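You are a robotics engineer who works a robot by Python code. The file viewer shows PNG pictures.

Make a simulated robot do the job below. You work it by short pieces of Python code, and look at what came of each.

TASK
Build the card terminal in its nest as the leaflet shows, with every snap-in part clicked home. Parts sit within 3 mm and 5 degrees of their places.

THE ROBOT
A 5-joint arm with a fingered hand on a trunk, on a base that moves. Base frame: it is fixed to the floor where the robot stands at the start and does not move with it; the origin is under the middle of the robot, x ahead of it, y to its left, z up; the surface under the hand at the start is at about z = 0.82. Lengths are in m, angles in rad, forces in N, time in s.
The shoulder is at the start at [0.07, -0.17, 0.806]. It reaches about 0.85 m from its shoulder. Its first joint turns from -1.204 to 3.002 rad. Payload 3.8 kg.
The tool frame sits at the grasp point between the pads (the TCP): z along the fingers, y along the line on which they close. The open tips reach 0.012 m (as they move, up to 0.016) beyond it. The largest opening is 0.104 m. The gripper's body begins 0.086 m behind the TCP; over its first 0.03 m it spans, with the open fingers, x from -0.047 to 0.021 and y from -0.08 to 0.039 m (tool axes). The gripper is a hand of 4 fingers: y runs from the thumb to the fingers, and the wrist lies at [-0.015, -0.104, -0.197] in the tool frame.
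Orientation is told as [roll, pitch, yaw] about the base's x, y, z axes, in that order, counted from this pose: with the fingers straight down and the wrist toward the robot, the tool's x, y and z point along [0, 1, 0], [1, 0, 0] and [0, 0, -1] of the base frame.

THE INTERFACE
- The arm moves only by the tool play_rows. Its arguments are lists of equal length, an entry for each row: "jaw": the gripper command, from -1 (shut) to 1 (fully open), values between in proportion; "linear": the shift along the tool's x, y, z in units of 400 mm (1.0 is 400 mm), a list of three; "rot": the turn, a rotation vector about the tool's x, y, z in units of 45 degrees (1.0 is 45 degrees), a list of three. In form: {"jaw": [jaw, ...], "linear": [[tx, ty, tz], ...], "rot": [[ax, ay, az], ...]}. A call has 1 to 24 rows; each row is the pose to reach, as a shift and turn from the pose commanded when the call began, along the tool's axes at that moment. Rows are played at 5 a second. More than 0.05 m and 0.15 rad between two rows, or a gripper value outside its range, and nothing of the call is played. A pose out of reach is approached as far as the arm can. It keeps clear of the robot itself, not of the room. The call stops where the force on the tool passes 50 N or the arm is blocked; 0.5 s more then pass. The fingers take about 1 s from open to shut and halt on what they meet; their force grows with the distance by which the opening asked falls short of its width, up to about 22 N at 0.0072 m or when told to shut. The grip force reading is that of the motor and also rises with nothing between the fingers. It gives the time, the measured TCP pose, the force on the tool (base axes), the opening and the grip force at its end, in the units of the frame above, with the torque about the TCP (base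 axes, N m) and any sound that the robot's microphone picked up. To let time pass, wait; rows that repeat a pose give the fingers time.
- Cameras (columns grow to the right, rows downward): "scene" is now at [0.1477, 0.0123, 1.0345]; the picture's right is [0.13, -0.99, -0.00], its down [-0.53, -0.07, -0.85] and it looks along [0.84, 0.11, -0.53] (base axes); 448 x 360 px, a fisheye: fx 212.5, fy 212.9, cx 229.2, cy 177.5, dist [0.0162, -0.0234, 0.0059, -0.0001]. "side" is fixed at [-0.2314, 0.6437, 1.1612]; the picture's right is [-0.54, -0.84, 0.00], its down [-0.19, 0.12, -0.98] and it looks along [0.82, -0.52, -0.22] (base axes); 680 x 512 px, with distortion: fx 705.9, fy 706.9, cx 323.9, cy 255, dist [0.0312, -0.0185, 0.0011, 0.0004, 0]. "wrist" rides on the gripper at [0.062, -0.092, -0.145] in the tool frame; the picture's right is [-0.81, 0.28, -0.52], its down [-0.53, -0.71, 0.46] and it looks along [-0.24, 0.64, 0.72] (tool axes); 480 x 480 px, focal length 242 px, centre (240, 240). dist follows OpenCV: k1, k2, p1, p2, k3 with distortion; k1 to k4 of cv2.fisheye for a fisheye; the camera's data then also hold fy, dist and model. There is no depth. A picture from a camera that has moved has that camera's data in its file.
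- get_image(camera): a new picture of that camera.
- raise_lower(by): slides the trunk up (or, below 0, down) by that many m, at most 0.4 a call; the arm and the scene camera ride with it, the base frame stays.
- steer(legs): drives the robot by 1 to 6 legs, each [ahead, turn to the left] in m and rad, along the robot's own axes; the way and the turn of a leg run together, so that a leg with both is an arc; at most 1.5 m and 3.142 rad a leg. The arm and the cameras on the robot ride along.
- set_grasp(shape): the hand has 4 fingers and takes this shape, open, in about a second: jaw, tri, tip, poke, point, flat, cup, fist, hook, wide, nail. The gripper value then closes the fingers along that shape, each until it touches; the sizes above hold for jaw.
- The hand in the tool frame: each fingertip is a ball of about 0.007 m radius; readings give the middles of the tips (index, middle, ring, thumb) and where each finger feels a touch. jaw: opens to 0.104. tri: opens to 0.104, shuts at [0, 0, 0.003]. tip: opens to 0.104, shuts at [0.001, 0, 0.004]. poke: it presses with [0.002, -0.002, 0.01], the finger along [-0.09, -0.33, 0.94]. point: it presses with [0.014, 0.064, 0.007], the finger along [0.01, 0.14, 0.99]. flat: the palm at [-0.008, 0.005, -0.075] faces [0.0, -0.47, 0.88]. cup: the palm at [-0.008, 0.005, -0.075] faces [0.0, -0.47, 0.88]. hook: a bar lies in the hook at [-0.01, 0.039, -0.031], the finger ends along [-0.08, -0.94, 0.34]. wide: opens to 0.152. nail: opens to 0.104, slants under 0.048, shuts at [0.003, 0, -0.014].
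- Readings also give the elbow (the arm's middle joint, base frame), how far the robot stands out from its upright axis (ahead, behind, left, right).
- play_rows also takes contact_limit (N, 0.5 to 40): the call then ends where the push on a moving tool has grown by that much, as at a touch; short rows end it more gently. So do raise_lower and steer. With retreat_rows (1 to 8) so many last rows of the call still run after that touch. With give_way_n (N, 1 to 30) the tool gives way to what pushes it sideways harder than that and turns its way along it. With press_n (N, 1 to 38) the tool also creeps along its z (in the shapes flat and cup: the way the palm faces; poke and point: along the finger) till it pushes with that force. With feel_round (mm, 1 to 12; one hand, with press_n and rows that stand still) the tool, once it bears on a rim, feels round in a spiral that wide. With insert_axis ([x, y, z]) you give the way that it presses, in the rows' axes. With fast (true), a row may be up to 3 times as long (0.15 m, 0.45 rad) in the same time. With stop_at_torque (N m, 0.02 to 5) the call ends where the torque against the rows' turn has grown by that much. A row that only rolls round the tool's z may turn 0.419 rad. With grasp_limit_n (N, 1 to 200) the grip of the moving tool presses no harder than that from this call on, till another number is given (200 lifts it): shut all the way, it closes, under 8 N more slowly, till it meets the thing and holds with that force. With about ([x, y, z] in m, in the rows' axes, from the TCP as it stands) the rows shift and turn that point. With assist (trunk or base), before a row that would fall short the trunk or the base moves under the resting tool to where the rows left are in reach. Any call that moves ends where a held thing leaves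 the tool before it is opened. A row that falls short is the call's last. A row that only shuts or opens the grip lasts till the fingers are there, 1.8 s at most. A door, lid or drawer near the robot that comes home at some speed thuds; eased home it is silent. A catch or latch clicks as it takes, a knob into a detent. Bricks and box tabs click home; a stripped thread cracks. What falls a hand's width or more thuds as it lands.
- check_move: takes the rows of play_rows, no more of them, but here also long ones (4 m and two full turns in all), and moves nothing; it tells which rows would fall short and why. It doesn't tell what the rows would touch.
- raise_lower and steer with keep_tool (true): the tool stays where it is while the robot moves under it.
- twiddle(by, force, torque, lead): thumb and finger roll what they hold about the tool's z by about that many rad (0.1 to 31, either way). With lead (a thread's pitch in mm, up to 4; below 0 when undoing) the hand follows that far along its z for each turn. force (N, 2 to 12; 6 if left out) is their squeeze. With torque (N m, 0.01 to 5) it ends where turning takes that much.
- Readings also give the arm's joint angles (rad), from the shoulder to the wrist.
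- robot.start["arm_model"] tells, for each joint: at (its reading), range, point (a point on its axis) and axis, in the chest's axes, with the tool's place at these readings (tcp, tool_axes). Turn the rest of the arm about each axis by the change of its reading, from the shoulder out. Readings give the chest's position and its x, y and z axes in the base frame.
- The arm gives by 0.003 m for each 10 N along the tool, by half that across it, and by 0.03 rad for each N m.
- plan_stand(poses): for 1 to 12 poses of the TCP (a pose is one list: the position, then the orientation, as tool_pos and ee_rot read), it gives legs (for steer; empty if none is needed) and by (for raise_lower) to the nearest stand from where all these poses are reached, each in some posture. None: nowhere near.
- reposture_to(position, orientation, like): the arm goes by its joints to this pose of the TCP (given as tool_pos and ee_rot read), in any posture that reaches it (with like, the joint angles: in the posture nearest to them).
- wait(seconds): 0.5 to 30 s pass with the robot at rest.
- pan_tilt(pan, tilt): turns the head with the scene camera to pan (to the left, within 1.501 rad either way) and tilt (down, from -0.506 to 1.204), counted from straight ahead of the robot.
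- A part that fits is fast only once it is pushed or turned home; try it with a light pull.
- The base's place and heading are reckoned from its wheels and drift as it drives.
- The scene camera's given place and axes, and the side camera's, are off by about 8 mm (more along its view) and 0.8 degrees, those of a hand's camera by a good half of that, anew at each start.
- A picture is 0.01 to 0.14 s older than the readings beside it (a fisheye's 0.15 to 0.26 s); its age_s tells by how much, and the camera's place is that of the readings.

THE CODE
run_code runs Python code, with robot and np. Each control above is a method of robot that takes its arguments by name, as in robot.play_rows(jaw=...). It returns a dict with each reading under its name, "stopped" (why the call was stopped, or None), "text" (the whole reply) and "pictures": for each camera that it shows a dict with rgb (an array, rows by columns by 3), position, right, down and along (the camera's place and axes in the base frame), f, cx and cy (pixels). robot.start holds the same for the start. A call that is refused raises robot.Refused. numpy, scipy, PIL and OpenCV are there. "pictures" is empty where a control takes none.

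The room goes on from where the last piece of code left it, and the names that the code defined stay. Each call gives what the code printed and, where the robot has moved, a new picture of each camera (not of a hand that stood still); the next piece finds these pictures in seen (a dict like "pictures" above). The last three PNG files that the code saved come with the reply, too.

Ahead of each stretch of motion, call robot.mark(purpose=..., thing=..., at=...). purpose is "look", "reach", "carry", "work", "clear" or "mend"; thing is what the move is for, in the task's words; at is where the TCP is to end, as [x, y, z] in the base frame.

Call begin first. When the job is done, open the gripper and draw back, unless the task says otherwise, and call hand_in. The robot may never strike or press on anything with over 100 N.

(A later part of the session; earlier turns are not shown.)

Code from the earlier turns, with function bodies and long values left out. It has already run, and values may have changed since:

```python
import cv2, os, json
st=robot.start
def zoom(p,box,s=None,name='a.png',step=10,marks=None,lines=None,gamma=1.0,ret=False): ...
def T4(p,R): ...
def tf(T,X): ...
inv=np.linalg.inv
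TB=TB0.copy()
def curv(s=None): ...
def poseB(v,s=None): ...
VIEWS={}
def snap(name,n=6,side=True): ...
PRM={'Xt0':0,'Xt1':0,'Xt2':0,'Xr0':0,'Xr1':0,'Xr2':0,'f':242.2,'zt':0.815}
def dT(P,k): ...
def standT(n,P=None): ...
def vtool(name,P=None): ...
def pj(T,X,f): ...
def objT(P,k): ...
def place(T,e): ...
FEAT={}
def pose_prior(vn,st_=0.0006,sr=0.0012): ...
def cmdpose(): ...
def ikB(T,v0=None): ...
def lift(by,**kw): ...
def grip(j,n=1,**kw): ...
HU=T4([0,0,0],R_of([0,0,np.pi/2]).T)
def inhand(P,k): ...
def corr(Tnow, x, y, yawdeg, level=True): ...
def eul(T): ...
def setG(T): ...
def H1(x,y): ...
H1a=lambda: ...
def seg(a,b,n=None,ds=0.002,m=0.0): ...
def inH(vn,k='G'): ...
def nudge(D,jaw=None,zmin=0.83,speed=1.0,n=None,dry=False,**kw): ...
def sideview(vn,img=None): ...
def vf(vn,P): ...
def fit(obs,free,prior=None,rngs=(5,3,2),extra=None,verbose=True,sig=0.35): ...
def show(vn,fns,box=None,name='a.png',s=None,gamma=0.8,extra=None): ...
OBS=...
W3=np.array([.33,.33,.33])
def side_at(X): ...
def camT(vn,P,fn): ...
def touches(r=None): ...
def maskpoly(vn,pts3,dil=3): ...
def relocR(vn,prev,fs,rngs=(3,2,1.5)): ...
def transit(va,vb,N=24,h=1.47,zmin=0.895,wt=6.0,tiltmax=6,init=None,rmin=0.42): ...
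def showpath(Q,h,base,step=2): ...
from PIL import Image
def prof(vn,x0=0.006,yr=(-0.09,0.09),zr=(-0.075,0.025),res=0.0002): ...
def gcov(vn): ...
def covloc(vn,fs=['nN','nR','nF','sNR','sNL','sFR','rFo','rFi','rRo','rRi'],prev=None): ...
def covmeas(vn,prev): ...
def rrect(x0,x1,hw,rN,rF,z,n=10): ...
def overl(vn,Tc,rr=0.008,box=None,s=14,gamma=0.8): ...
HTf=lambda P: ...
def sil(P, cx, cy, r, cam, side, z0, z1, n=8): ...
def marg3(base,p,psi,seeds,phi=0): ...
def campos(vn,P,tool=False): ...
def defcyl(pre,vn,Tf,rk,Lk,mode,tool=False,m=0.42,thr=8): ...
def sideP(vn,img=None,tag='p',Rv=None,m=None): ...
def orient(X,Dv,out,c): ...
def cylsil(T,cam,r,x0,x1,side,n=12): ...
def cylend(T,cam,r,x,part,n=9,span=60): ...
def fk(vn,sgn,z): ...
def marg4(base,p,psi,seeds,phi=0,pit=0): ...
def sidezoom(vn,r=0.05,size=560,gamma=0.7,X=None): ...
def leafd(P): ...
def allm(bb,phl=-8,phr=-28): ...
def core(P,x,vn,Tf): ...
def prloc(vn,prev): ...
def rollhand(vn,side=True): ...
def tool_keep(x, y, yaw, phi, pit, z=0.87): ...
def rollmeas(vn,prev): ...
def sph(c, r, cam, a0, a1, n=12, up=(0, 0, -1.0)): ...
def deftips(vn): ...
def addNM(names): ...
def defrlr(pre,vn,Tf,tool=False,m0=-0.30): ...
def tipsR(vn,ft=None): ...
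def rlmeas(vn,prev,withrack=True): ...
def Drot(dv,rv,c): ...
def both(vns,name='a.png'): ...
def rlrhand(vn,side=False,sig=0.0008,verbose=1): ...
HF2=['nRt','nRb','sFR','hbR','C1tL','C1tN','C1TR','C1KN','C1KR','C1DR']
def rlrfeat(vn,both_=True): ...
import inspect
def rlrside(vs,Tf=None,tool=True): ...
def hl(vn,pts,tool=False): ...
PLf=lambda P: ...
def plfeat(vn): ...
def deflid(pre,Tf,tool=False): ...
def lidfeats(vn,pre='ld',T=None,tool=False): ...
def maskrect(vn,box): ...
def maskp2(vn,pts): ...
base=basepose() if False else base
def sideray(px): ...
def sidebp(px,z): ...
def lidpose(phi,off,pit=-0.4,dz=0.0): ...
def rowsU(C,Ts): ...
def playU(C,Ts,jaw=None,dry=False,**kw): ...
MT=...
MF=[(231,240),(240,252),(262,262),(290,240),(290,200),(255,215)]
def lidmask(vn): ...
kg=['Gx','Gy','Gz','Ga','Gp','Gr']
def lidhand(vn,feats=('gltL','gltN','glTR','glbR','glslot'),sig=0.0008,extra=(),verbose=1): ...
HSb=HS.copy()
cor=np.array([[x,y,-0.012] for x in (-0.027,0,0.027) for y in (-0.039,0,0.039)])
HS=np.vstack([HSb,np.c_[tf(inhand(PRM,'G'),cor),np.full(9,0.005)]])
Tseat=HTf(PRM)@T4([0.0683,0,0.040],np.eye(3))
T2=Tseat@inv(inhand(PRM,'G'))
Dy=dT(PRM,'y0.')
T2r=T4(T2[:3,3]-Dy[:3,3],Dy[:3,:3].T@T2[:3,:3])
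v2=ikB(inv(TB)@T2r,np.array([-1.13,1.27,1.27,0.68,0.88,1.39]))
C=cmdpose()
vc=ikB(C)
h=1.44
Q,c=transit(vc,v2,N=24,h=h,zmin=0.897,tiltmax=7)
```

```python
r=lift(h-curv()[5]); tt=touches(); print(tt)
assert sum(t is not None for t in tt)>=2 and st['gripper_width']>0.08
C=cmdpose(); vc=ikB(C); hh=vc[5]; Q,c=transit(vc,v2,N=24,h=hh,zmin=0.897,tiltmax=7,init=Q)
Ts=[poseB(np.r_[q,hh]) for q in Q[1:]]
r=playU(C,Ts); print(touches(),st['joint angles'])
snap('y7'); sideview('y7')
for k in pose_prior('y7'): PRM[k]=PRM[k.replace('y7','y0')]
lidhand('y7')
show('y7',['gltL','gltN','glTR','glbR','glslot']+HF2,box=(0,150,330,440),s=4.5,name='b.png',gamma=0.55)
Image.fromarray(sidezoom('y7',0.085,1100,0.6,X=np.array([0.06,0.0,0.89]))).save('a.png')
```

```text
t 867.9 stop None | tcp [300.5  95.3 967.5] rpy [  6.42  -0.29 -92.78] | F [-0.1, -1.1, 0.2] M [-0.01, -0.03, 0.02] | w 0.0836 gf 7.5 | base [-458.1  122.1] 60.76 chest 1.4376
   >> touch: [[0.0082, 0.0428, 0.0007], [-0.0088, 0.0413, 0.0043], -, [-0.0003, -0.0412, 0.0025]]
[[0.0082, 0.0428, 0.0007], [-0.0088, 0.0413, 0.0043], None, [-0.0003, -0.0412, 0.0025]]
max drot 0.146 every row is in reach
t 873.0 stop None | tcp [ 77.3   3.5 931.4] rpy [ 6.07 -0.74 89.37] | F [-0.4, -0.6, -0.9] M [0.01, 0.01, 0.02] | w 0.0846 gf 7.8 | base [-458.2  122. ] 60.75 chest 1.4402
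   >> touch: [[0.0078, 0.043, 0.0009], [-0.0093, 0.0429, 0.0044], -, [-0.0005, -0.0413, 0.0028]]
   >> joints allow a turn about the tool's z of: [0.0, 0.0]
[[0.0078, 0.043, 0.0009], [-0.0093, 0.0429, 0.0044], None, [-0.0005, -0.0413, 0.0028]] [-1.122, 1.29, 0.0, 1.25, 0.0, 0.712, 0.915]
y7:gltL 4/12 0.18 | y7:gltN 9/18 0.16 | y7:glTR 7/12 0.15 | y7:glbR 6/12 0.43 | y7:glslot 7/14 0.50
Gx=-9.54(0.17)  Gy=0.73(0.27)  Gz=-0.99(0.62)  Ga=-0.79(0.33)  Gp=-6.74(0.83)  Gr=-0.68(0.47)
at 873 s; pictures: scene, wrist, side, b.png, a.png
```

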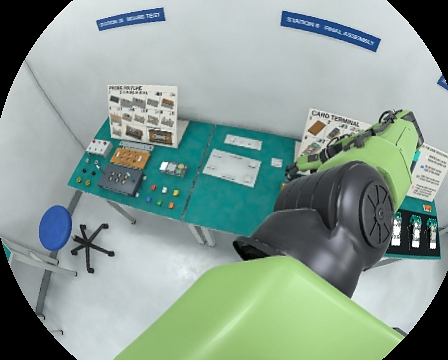

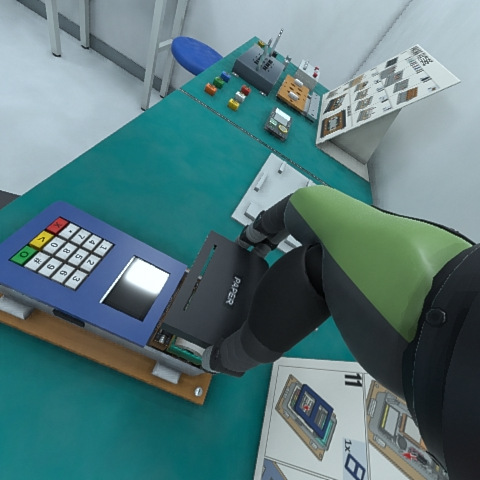

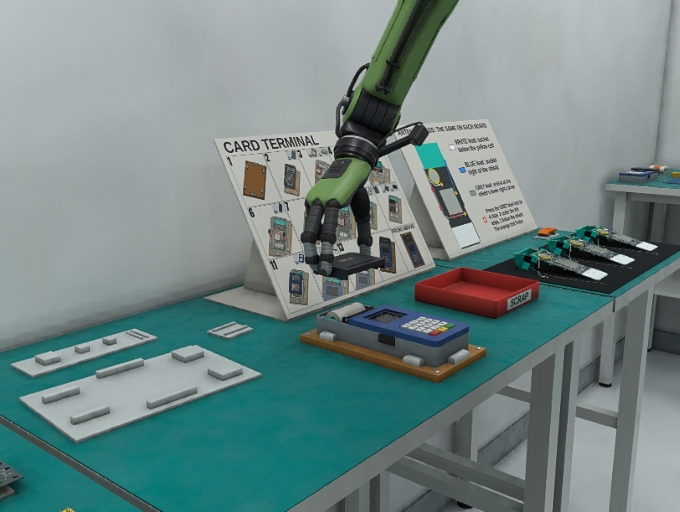

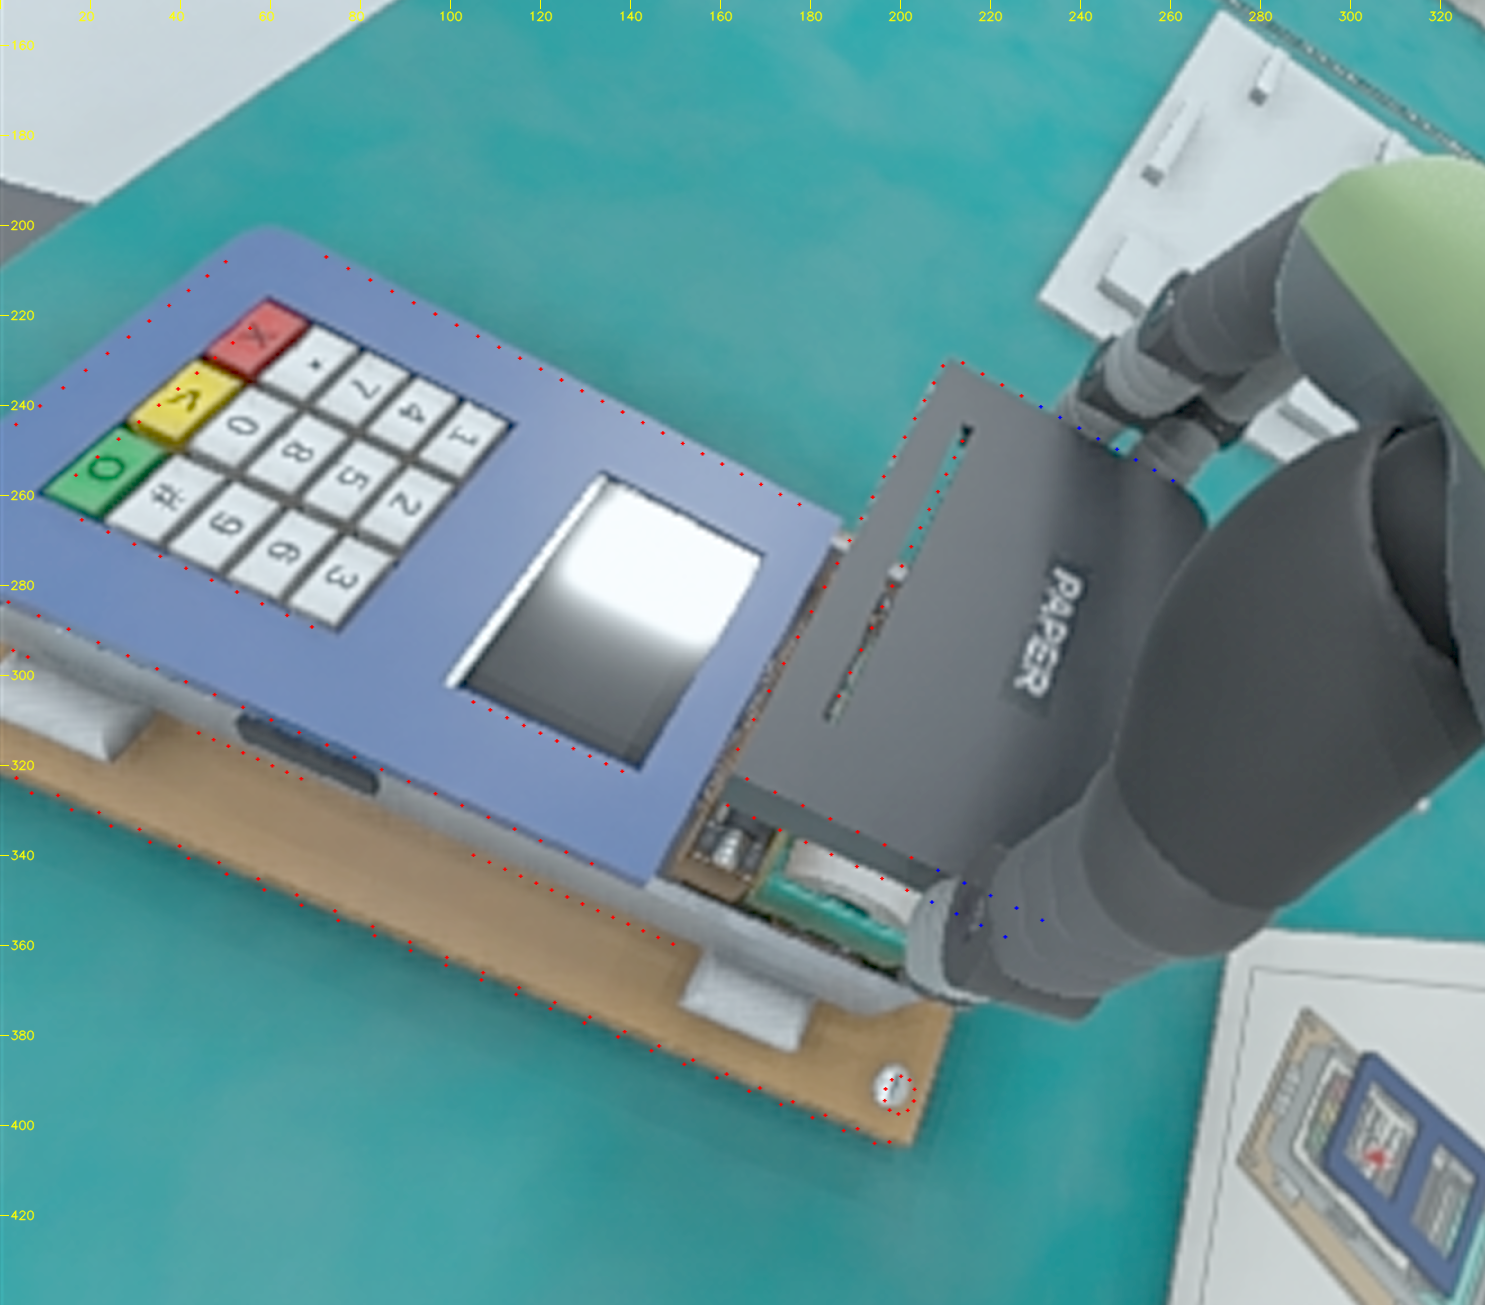

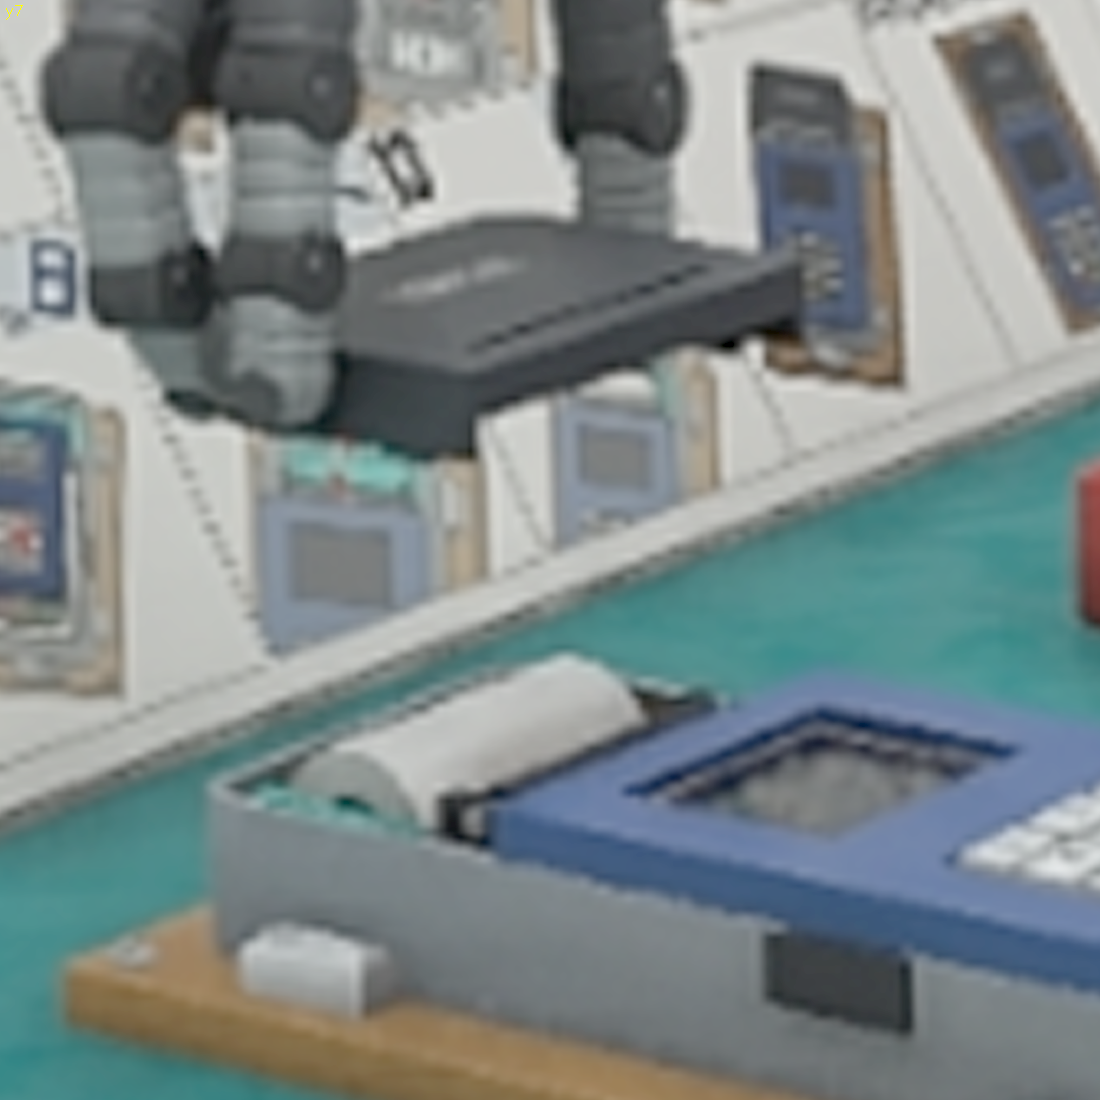

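```python
def lidhull(vn): 
    T=vtool(vn)@inhand(PRM,'G'); maskpoly(vn,tf(T,np.array([[x,y,z] for x in(-0.031,0.031) for y in(-0.043,0.043) for z in(0,-0.016)])),2)
VIEWS['y7']['mask']=VIEWS['y7']['mask0'].copy(); lidmask('y7')
for k in pose_prior('y7'): PRM[k]=0
PRM['y7.t0']=-0.001; PRM['y7.t1']=-0.002; PRM['y7.r2']=0.005
vp={k:(PRM[k],s_) for k,(m_,s_) in pose_prior('y7',0.003,0.003).items()}; vp['y7.r2']=(0.005,0.008)
HF3=HF2+['C1tF']
fit([('y7',f) for f in HF3],list(vp),vp,rngs=(5,3,2,1.5),verbose=2)
# shift of the label between y6 and y7
def shift(va,vb,box):
    x0,y0,x1,y1=box; a=VIEWS[va]['rgb'].astype(np.float32).mean(2); b=VIEWS[vb]['rgb'].astype(np.float32).mean(2)
    hp=lambda i: i-cv2.GaussianBlur(i,(0,0),3); W=np.eye(2,3,dtype=np.float32); m=np.zeros(a.shape,np.uint8); m[y0:y1,x0:x1]=1
    W[0,2]=x0; W[1,2]=y0; cc,W=cv2.findTransformECC(hp(a)[y0:y1,x0:x1].copy(),hp(b),W,cv2.MOTION_TRANSLATION,(3,100,1e-6),None,1); return round(cc,3),(W[:,2]-[x0,y0]).round(2)
print(shift('y5','y6',(222,272,244,308)),shift('y6','y7',(222,272,244,308)),shift('y3','y5',(222,272,244,308)))
Rv,m=side_at(np.array([0.06,0.0,0.89])); s7=sideP('y7',tag='l',Rv=Rv,m=m)
show(s7,['glTN','glgL','glhL','glgF','glgR','glslot'],name='a.png',gamma=0.55,s=13)
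show('y7',['gltL','gltN','glTR','glbR','glslot']+HF3,box=(0,180,300,420),s=5,name='b.png',gamma=0.55)
inH('y7');
```

```text
y7:nRt 24/30 0.94 | y7:nRb 25/30 0.14 | y7:sFR 10/10 0.48 | y7:hbR 22/26 0.50 | y7:C1tL 24/24 0.16 | y7:C1tN 10/14 0.35 | y7:C1TR 18/24 0.14 | y7:C1KN 7/10 0.41 | y7:C1KR 10/10 1.02 | y7:C1DR 10/10 0.19 | y7:C1tF 14/14 0.14
y7.t0=0.97(0.24)  y7.t1=-2.64(0.22)  y7.t2=-1.98(0.38)  y7.r0=0.06(0.11)  y7.r1=-0.00(0.14)  y7.r2=0.68(0.06)
(0.987, array([-0.12, -0.01])) (0.972, array([ 0.07, -0.22])) (0.908, array([ 0.62, -1.23]))
part in housing frame [ 68.69   2.09 100.01] mm [ 0.04 -0.65 -0.32] deg
at 873 s; pictures: a.png, b.png
```

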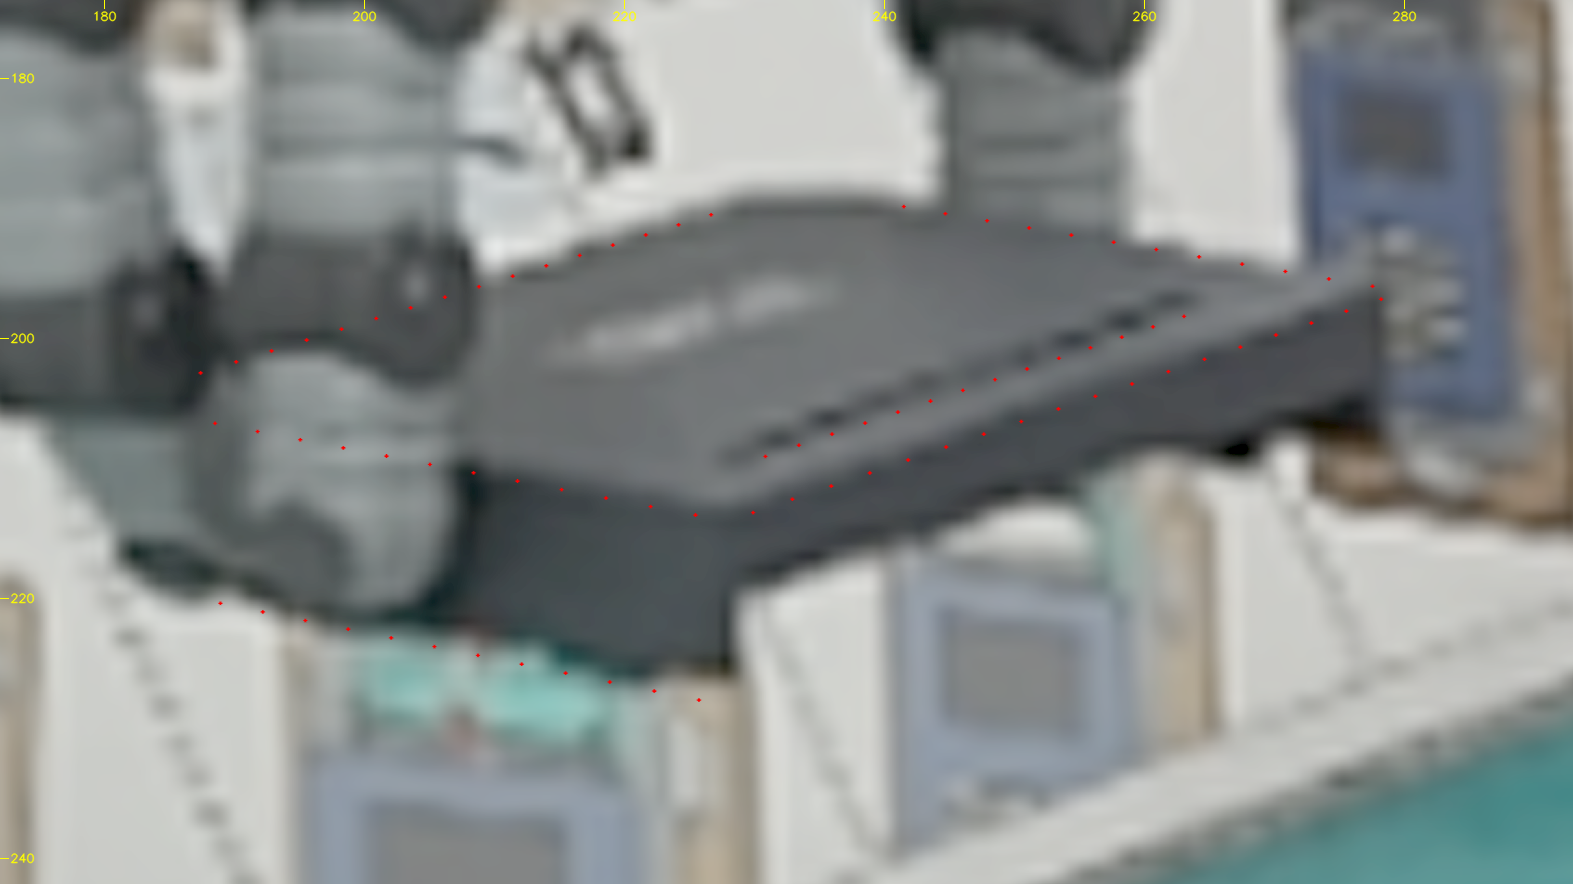

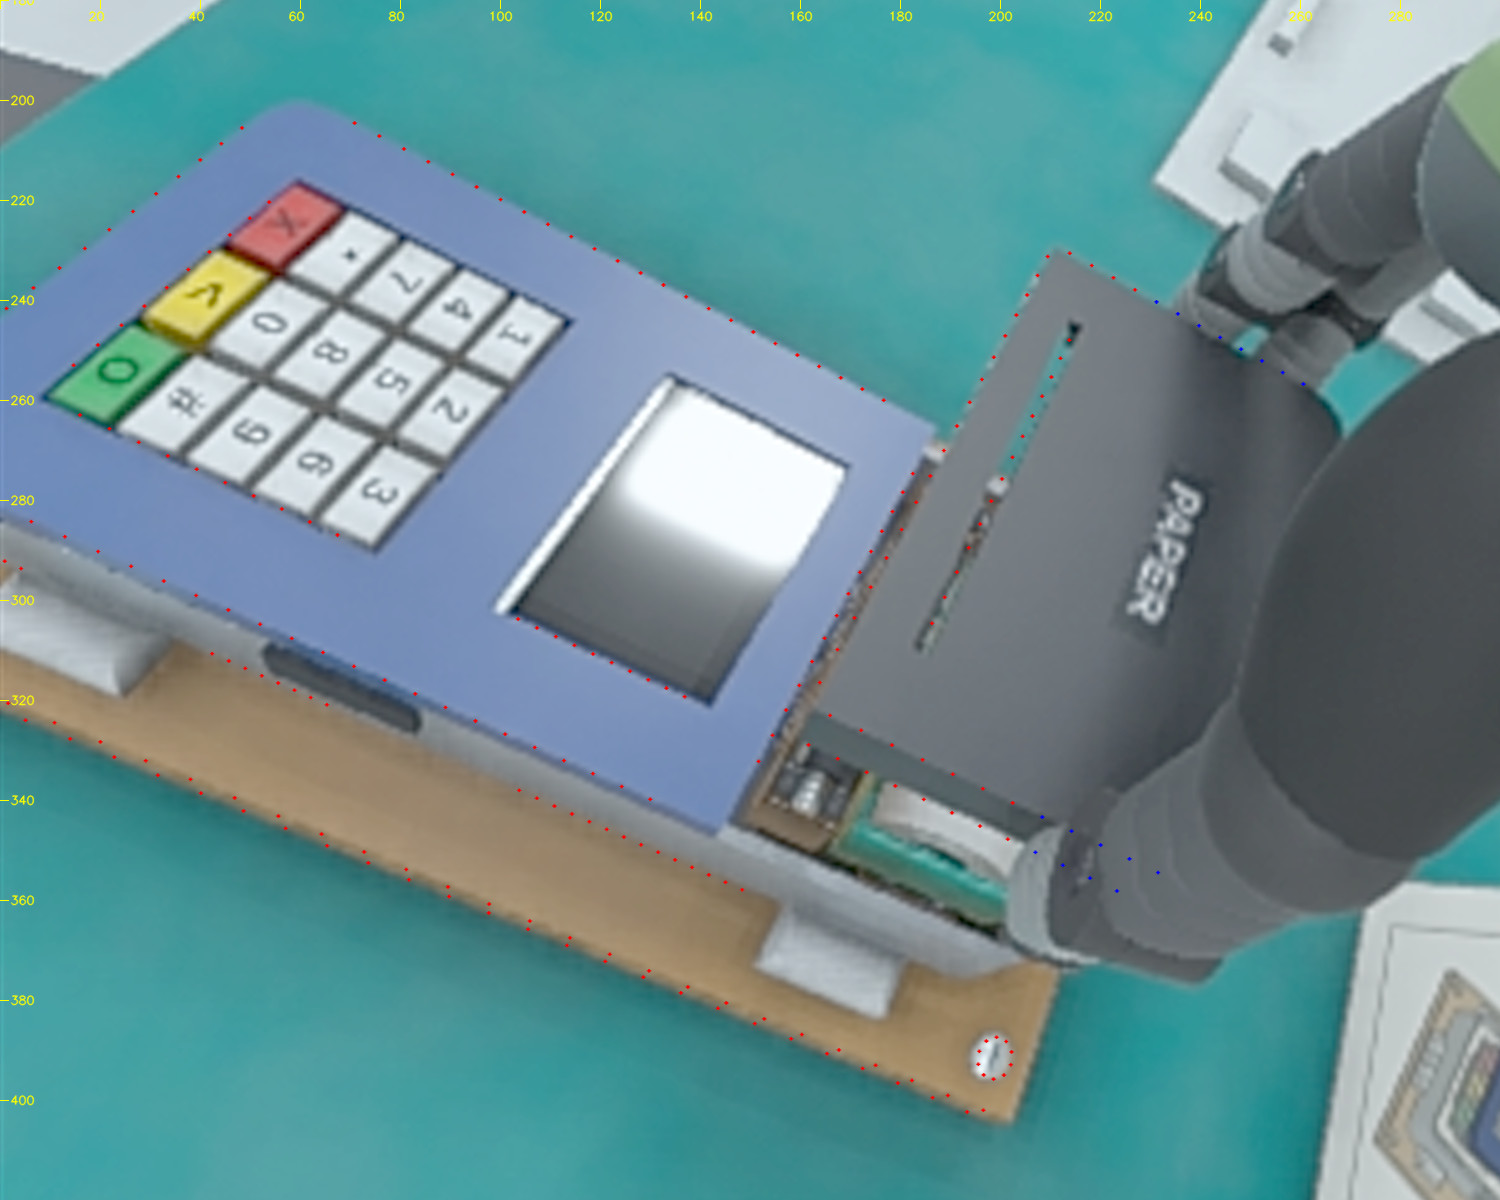

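```python
def lidside(pre,Tf,tool):
    ex=('tool',) if tool else (); L=lambda P:P['LDL']/2; W=lambda P:P['LDW']/2
    FEAT[pre+'sTL']=((lambda P: place(Tf(P),seg((-0.010,W(P),0),(-L(P)+0.002,W(P),0),8))),np.array(W3),6)+ex
    FEAT[pre+'sbL']=((lambda P: place(Tf(P),seg((-0.008,W(P),-P['LDS']),(-L(P)+0.002,W(P),-P['LDS']),8))),-np.array(W3),6)+ex
    FEAT[pre+'stF']=((lambda P: place(Tf(P),seg((L(P),-W(P)+0.010,0),(L(P),-0.003,0),8))),-np.array(W3),6)+ex
    FEAT[pre+'stR']=((lambda P: place(Tf(P),seg((-L(P)+0.008,-W(P),0),(-0.008,-W(P),0),6))),-np.array(W3),6)+ex
    FEAT[pre+'svL']=((lambda P: place(Tf(P),seg((-L(P),W(P)-0.0024,-0.0125),(-L(P),W(P)-0.0024,-0.008),4))),-np.array(W3),6)+ex
    FEAT[pre+'svR']=((lambda P: place(Tf(P),seg((-L(P),-W(P),-0.011),(-L(P),-W(P),-0.002),5))),-np.array(W3),6)+ex
lidside('gl',lambda P: inhand(P,'G'),True)
SF7=['glTN','glsTL','glsbL','glstF','glstR','glsvR','glslot']
pr={'Gx':(-0.0097,0.001),'Gy':(0.0002,0.001),'Gz':(-0.0006,0.001),'Ga':(np.radians(-0.6),0.02),'Gp':(np.radians(-6.06),0.008),'Gr':(np.radians(-0.5),0.008),'LDS':(0.0135,0.001),'LDL':(0.060,0.0004),'LDW':(0.084,0.0002),'LDs':(0.0208,0.0004)}
pr.update({k:(PRM[k],s_) for k,(m_,s_) in pose_prior('y7',0.002,0.002).items()})
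obs=[(v,f) for v in('y5','y6') for f in ('gltL','gltN','glTR','glslot')]+[('y7',f) for f in ['gltL','gltN','glTR','glbR']+HF3]+[(s7,f) for f in SF7]
fit(obs,list(pr),pr,rngs=(2,1.5,1.2),verbose=2); inH('y7')
show(s7,SF7+['glsvL'],name='a.png',gamma=0.55,s=13)
show('y7',['gltL','gltN','glTR','glbR','glslot','C1tF'],box=(135,220,275,365),s=8,name='b.png',gamma=0.55);
```

```text
y5:gltL 4/12 0.17 | y5:gltN 4/18 0.26 | y5:glTR 3/12 0.49 | y5:glslot 14/14 0.17 | y6:gltL 4/12 0.16 | y6:gltN 5/18 0.24 | y6:glTR 2/12 0.70 | y6:glslot 14/14 0.28 | y7:gltL 4/12 0.24 | y7:gltN 9/18 0.14 | y7:glTR 7/12 0.09 | y7:glbR 4/12 0.37 | y7:nRt 18/30 0.80 | y7:nRb 25/30 0.17 | y7:sFR 10/10 0.32 | y7:hbR 22/26 0.50 | y7:C1tL 24/24 0.24 | y7:C1tN 10/14 0.31 | y7:C1TR 18/24 0.16 | y7:C1KN 7/10 0.41 | y7:C1KR 10/10 1.00 | y7:C1DR 10/10 0.23 | y7:C1tF 14/14 0.22 | y7l:glTN 18/18 0.10 | y7l:glsTL 8/8 0.12 | y7l:glsbL 6/8 0.64 | y7l:glstF 8/8 0.20 | y7l:glstR 5/6 0.29 | y7l:glsvR 5/5 0.79 | y7l:glslot 14/14 0.22
Gx=-9.60(0.21)  Gy=0.47(0.17)  Gz=-0.32(0.26)  Ga=-0.27(0.24)  Gp=-6.62(0.26)  Gr=-0.63(0.17)  LDS=13.95(0.32)  LDL=60.07(0.35)  LDW=83.96(0.16)  LDs=21.02(0.21)  y7.t0=1.19(0.18)  y7.t1=-2.60(0.16)  y7.t2=-1.77(0.28)  y7.r0=0.02(0.08)  y7.r1=0.04(0.09)  y7.r2=0.71(0.05)
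part in housing frame [ 68.92   1.87 100.89] mm [ 0.1  -0.5   0.24] deg
at 873 s; pictures: a.png, b.png
```

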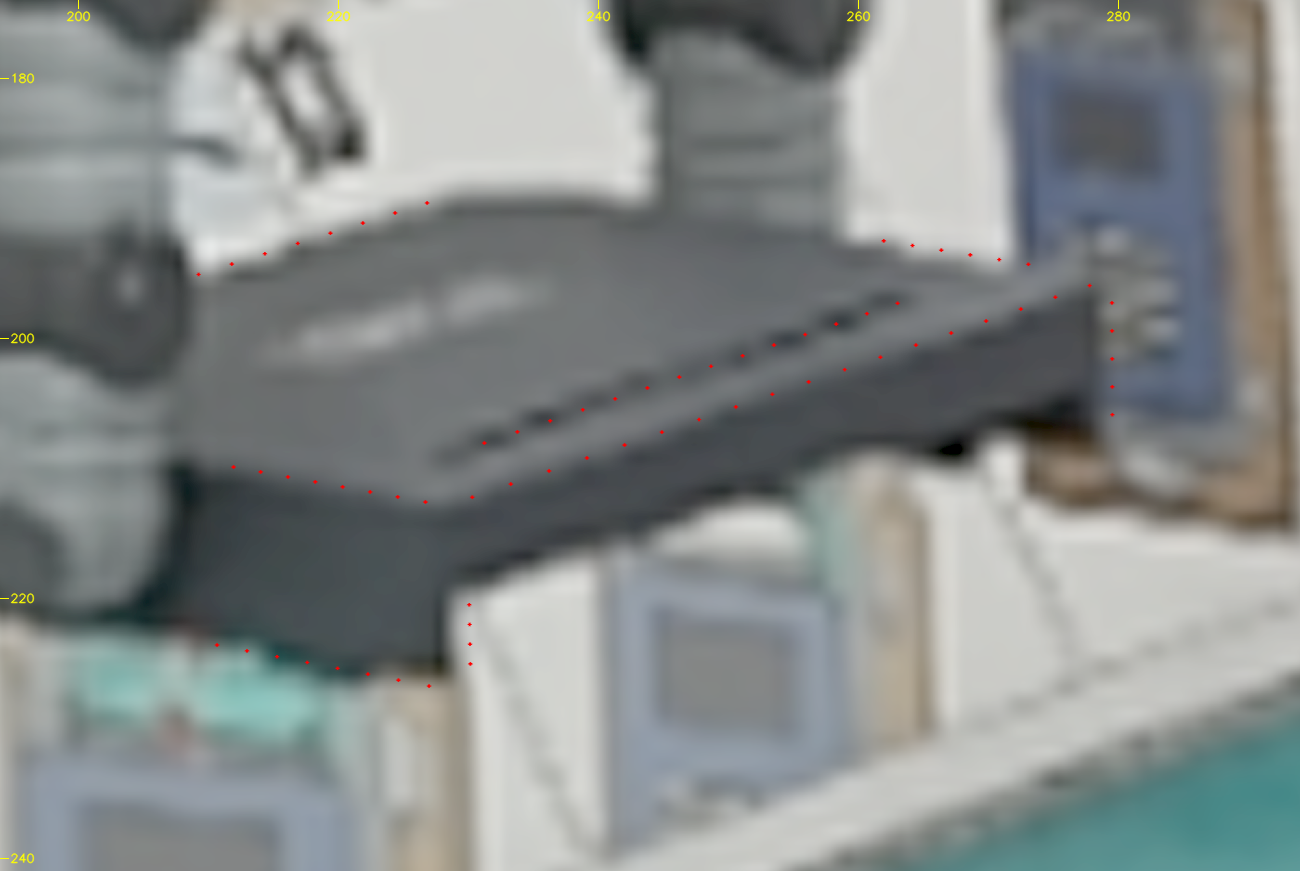

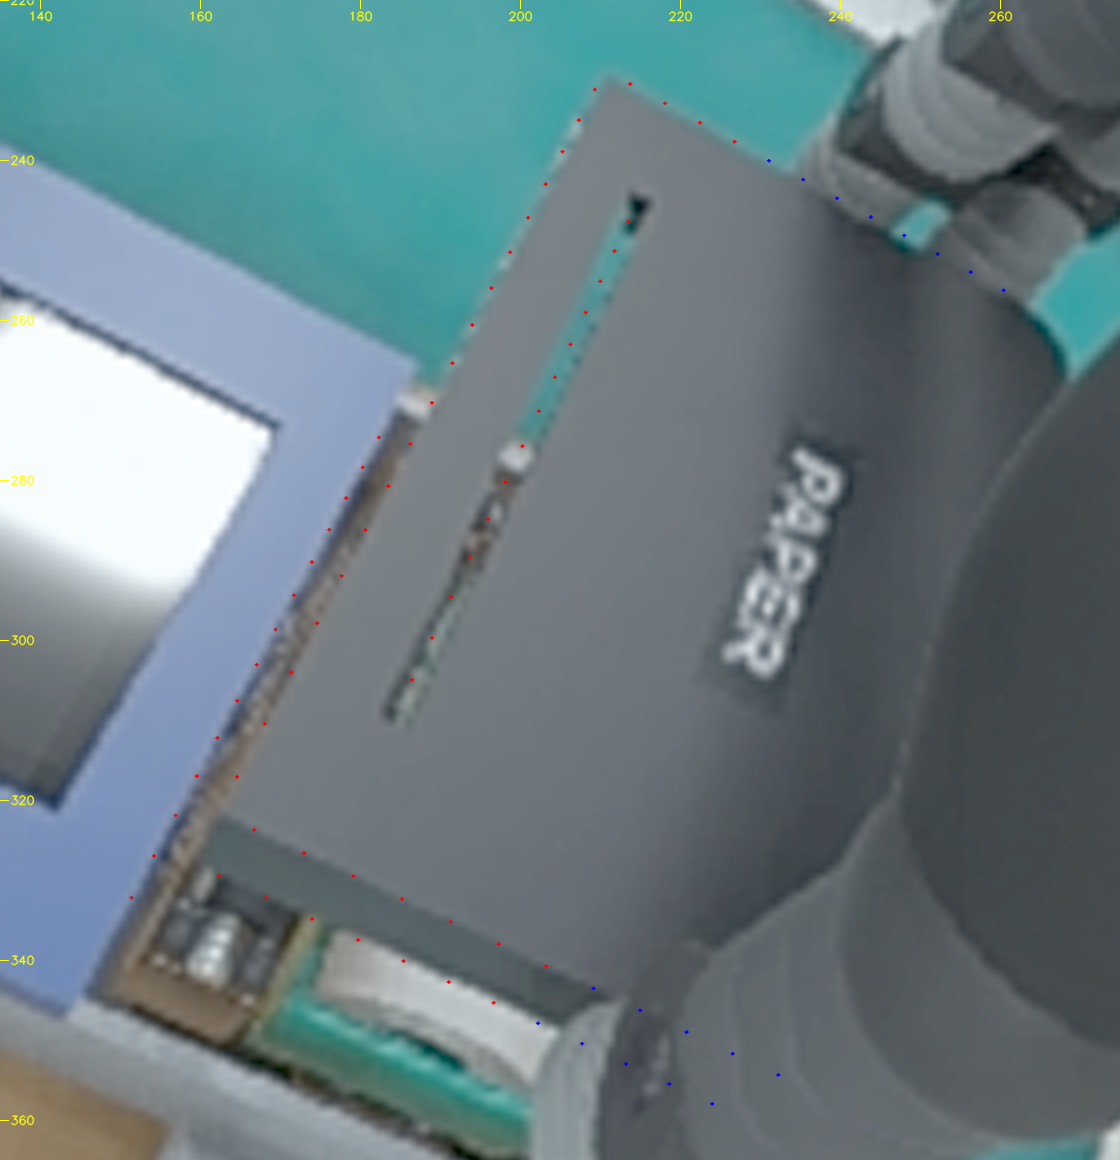

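```python
PRM['Gp']=np.radians(-6.35)
Tc=inH('y7'); D=corr(Tc,*H1(0.0687,-0.0001),H1a(),level=True); dz=nudge(D,dry=True)
r=nudge(D)
r=lift(0.0565-(0.1009+dz)); print(touches(),st['joint angles'])
snap('y8'); sideview('y8'); lidmask('y8'); lidhull('y8'); relocR('y8','y7',HF2); VIEWS['y8']['mask']=VIEWS['y8']['mask0'].copy(); lidmask('y8')
print(shift('y7','y8',(222,272,244,308))); Tc=inH('y8')
show('y8',['gltL','gltN','glTR','glbR','glslot','C1tF','C1TR','C1tL'],box=(130,215,280,385),s=7,name='b.png',gamma=0.55)
show('y8s',SF7+['glsvL','C1tF','C1TL','C1bL'],box=(125,175,255,260),name='a.png',gamma=0.55,s=13);
```

```text
part in housing frame [ 68.92   1.87 100.89] mm [ 0.1  -0.23  0.25] deg
nudge mm [-0.23 -2.01  0.07] chest off -0.6
nudge mm [-0.23 -2.01  0.07] chest off -0.6
t 873.5 stop None | tcp [ 77.9   0.2 930.1] rpy [ 6.13 -0.52 89.31] | F [0.0, -0.2, 0.0] M [0.01, 0.01, 0.03] | w 0.0846 gf 8.2 | base [-458.1  122. ] 60.76 chest 1.4401
   >> touch: [[0.0078, 0.0427, 0.0007], [-0.0094, 0.0421, 0.0048], -, [0.0004, -0.0413, 0.0034]]
   >> joints allow a turn about the tool's z of: [0.0, 0.0]
t 874.7 stop None | tcp [ 77.1  -1.6 887.1] rpy [ 6.07 -0.63 89.02] | F [0.1, 0.9, -0.6] M [0.01, 0.01, 0.03] | w 0.0817 gf 8.1 | base [-458.2  121.9] 60.76 chest 1.3965
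   >> touch: [[0.0085, 0.0426, 0.0008], [-0.0088, 0.0421, 0.0042], -, [0.0011, -0.0412, 0.0032]]
[[0.0085, 0.0426, 0.0008], [-0.0088, 0.0421, 0.0042], None, [0.0011, -0.0412, 0.0032]] [-1.124, 1.286, 0.0, 1.244, 0.0, 0.716, 0.913]
y8:nRt 21/30 0.17 | y8:nRb 24/30 0.15 | y8:sFR 10/10 0.39 | y8:hbR 22/26 0.48 | y8:C1tL 24/24 0.13 | y8:C1tN 8/14 0.43 | y8:C1TR 18/24 0.13 | y8:C1KN 8/10 0.33 | y8:C1KR 9/10 0.93 | y8:C1DR 10/10 0.11
y8.t0=0.35(0.21)  y8.t1=-0.45(0.12)  y8.t2=-0.84(0.26)  y8.r0=0.03(0.08)  y8.r1=0.07(0.11)  y8.r2=0.93(0.06)
(0.898, array([-0.39, -0.53]))
part in housing frame [67.85 -1.06 57.53] mm [-0.   -0.2   0.13] deg
at 875 s; pictures: scene, wrist, side, b.png, a.png
```

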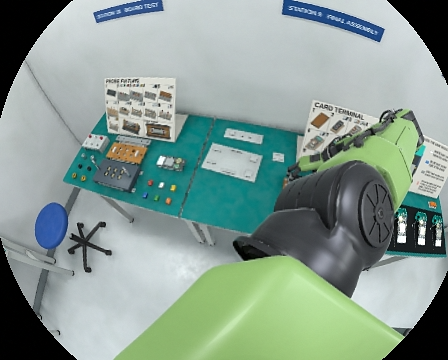

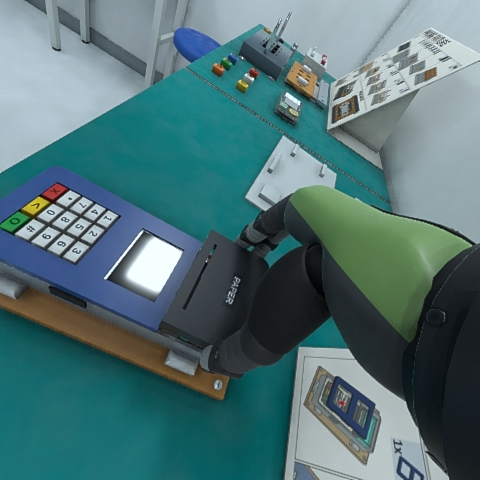

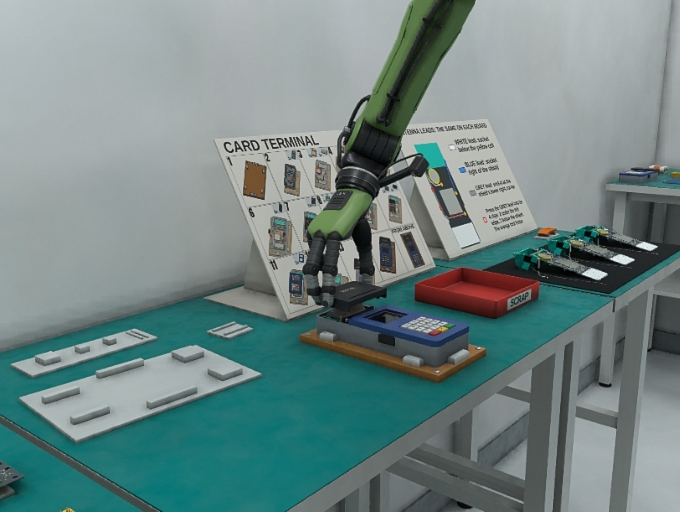

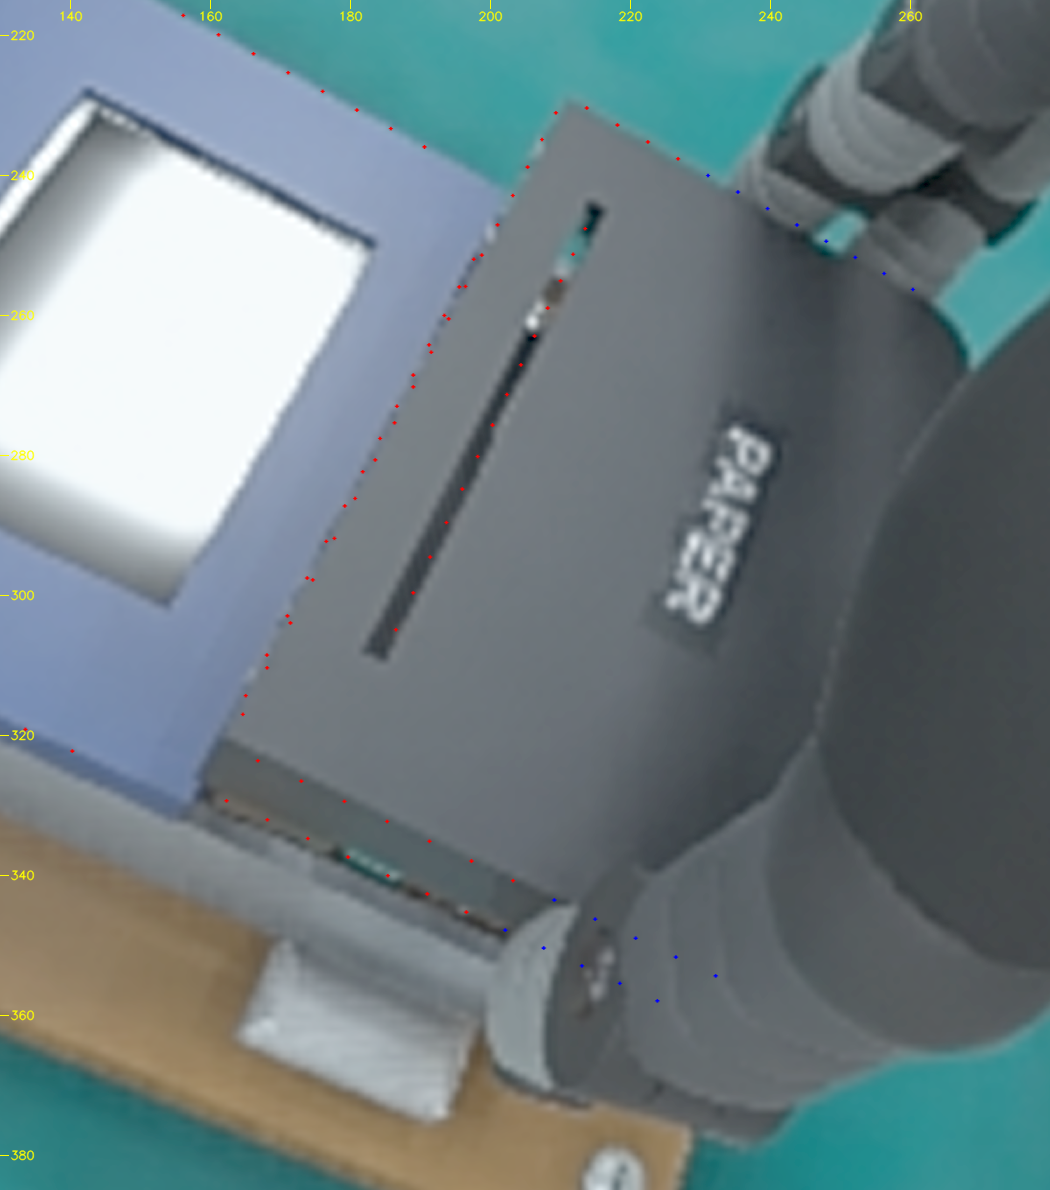

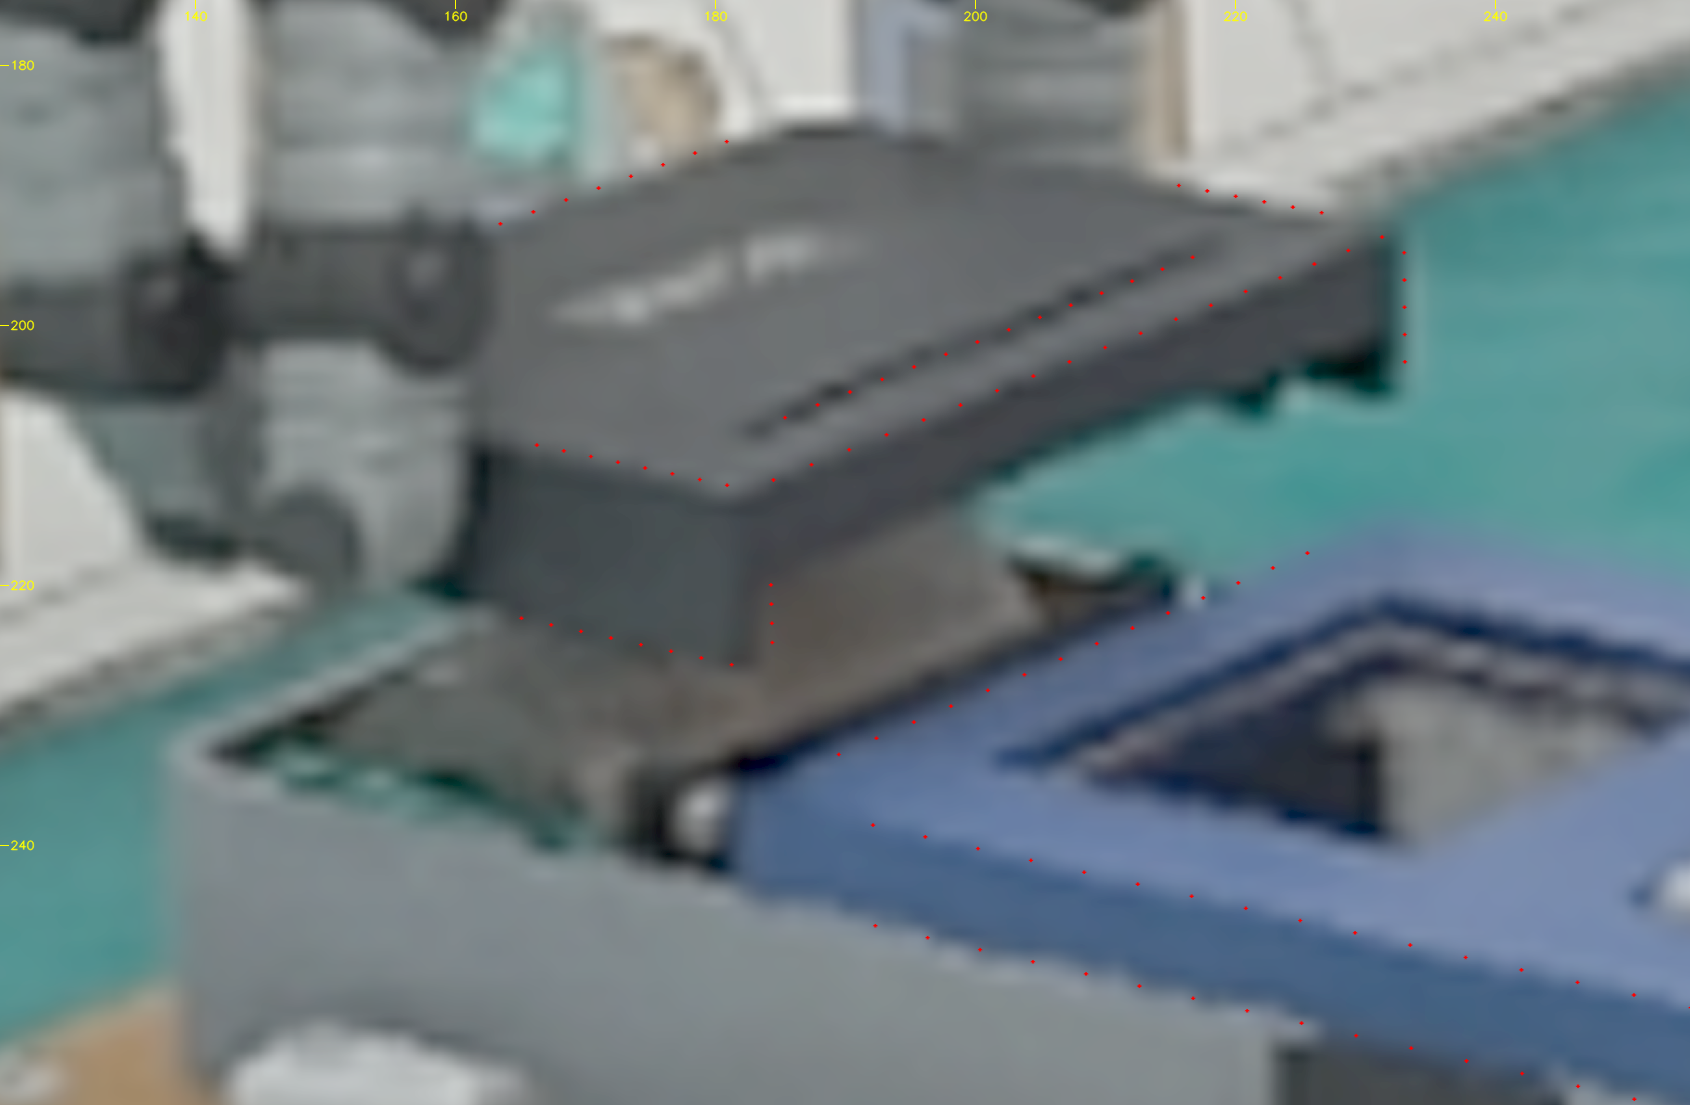

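```python
FEAT['gltNb']=(FEAT['gltN'][0],np.array([0.2,-0.2,-0.8]),6,'tool')
FEAT['C1vL']=((lambda P: place(objT(P,'C1') if False else C1T(P),seg((P['CVL']/2,P['CVW']/2,-0.001),(P['CVL']/2,P['CVW']/2,-0.007),4))),np.array([0,0,1.0]),6) if 'C1T' in globals() else None
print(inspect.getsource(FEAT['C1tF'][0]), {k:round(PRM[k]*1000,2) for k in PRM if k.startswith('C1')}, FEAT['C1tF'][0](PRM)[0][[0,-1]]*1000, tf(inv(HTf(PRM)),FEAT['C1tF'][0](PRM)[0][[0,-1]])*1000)
if FEAT['C1vL'] is None: del FEAT['C1vL']
def lidfit(vn,sg=0.0005,side=('glTN','glsTL','glstF','glstR','glsvR','glslot'),wr=('gltL','gltNb','glTR','glslot'),hf=HF2):
    pr={k:(PRM[k],sg if k[1] in 'xyz' else sg*14) for k in kg}; pr.update({k:(PRM[k],s_) for k,(m_,s_) in pose_prior(vn,0.001,0.0015).items()})
    obs=[(vn,f) for f in list(wr)+list(hf)]+[(vn+'s',f) for f in side]
    fit(obs,list(pr),pr,rngs=(2,1.5,1.2),verbose=2); return inH(vn)
Tc=lidfit('y8')
show('y8',['gltL','gltNb','glTR','glbR','glslot'],box=(130,215,280,385),s=7,name='b.png',gamma=0.55)
Ls=[pj(camT('y8s',PRM,'C1tL'),tf(HTf(PRM),np.array(p)/1000),vf('y8s',PRM)) for p in ([(38.36,41.7,34),(38.36,41.7,26)],[(38.36,41.7,34),(38.36,41.7,55)],[(38.36,-42.3,34),(38.36,-42.3,55)])]
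show('y8s',SF7+['glsvL','C1tF','C1TL','C1bL'],box=(155,175,255,255),name='a.png',gamma=0.55,s=15,extra=[(l,(255,255,0)) for l in Ls]);
```

```text
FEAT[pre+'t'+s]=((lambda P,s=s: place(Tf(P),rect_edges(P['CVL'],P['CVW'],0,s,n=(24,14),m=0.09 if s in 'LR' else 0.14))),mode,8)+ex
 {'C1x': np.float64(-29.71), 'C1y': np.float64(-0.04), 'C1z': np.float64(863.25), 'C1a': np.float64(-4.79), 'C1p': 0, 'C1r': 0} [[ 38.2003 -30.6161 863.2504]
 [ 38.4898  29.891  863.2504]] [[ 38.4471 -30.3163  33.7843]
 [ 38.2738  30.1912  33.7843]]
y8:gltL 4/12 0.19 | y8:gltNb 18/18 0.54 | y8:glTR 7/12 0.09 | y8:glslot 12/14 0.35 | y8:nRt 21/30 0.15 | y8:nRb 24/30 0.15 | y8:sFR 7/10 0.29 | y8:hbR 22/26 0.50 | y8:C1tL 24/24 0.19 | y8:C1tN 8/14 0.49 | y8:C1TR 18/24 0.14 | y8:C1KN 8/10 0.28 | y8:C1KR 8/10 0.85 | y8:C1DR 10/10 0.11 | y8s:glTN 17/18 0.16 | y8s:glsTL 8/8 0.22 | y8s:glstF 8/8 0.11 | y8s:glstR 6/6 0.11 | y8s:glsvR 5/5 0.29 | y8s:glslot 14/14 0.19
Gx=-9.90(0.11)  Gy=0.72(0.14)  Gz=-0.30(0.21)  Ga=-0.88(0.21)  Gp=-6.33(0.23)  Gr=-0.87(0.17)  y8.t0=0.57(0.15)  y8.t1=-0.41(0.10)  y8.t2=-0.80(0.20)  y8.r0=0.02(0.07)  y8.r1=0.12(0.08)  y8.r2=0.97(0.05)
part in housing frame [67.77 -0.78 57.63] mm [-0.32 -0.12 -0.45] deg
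at 875 s; pictures: b.png, a.png
```

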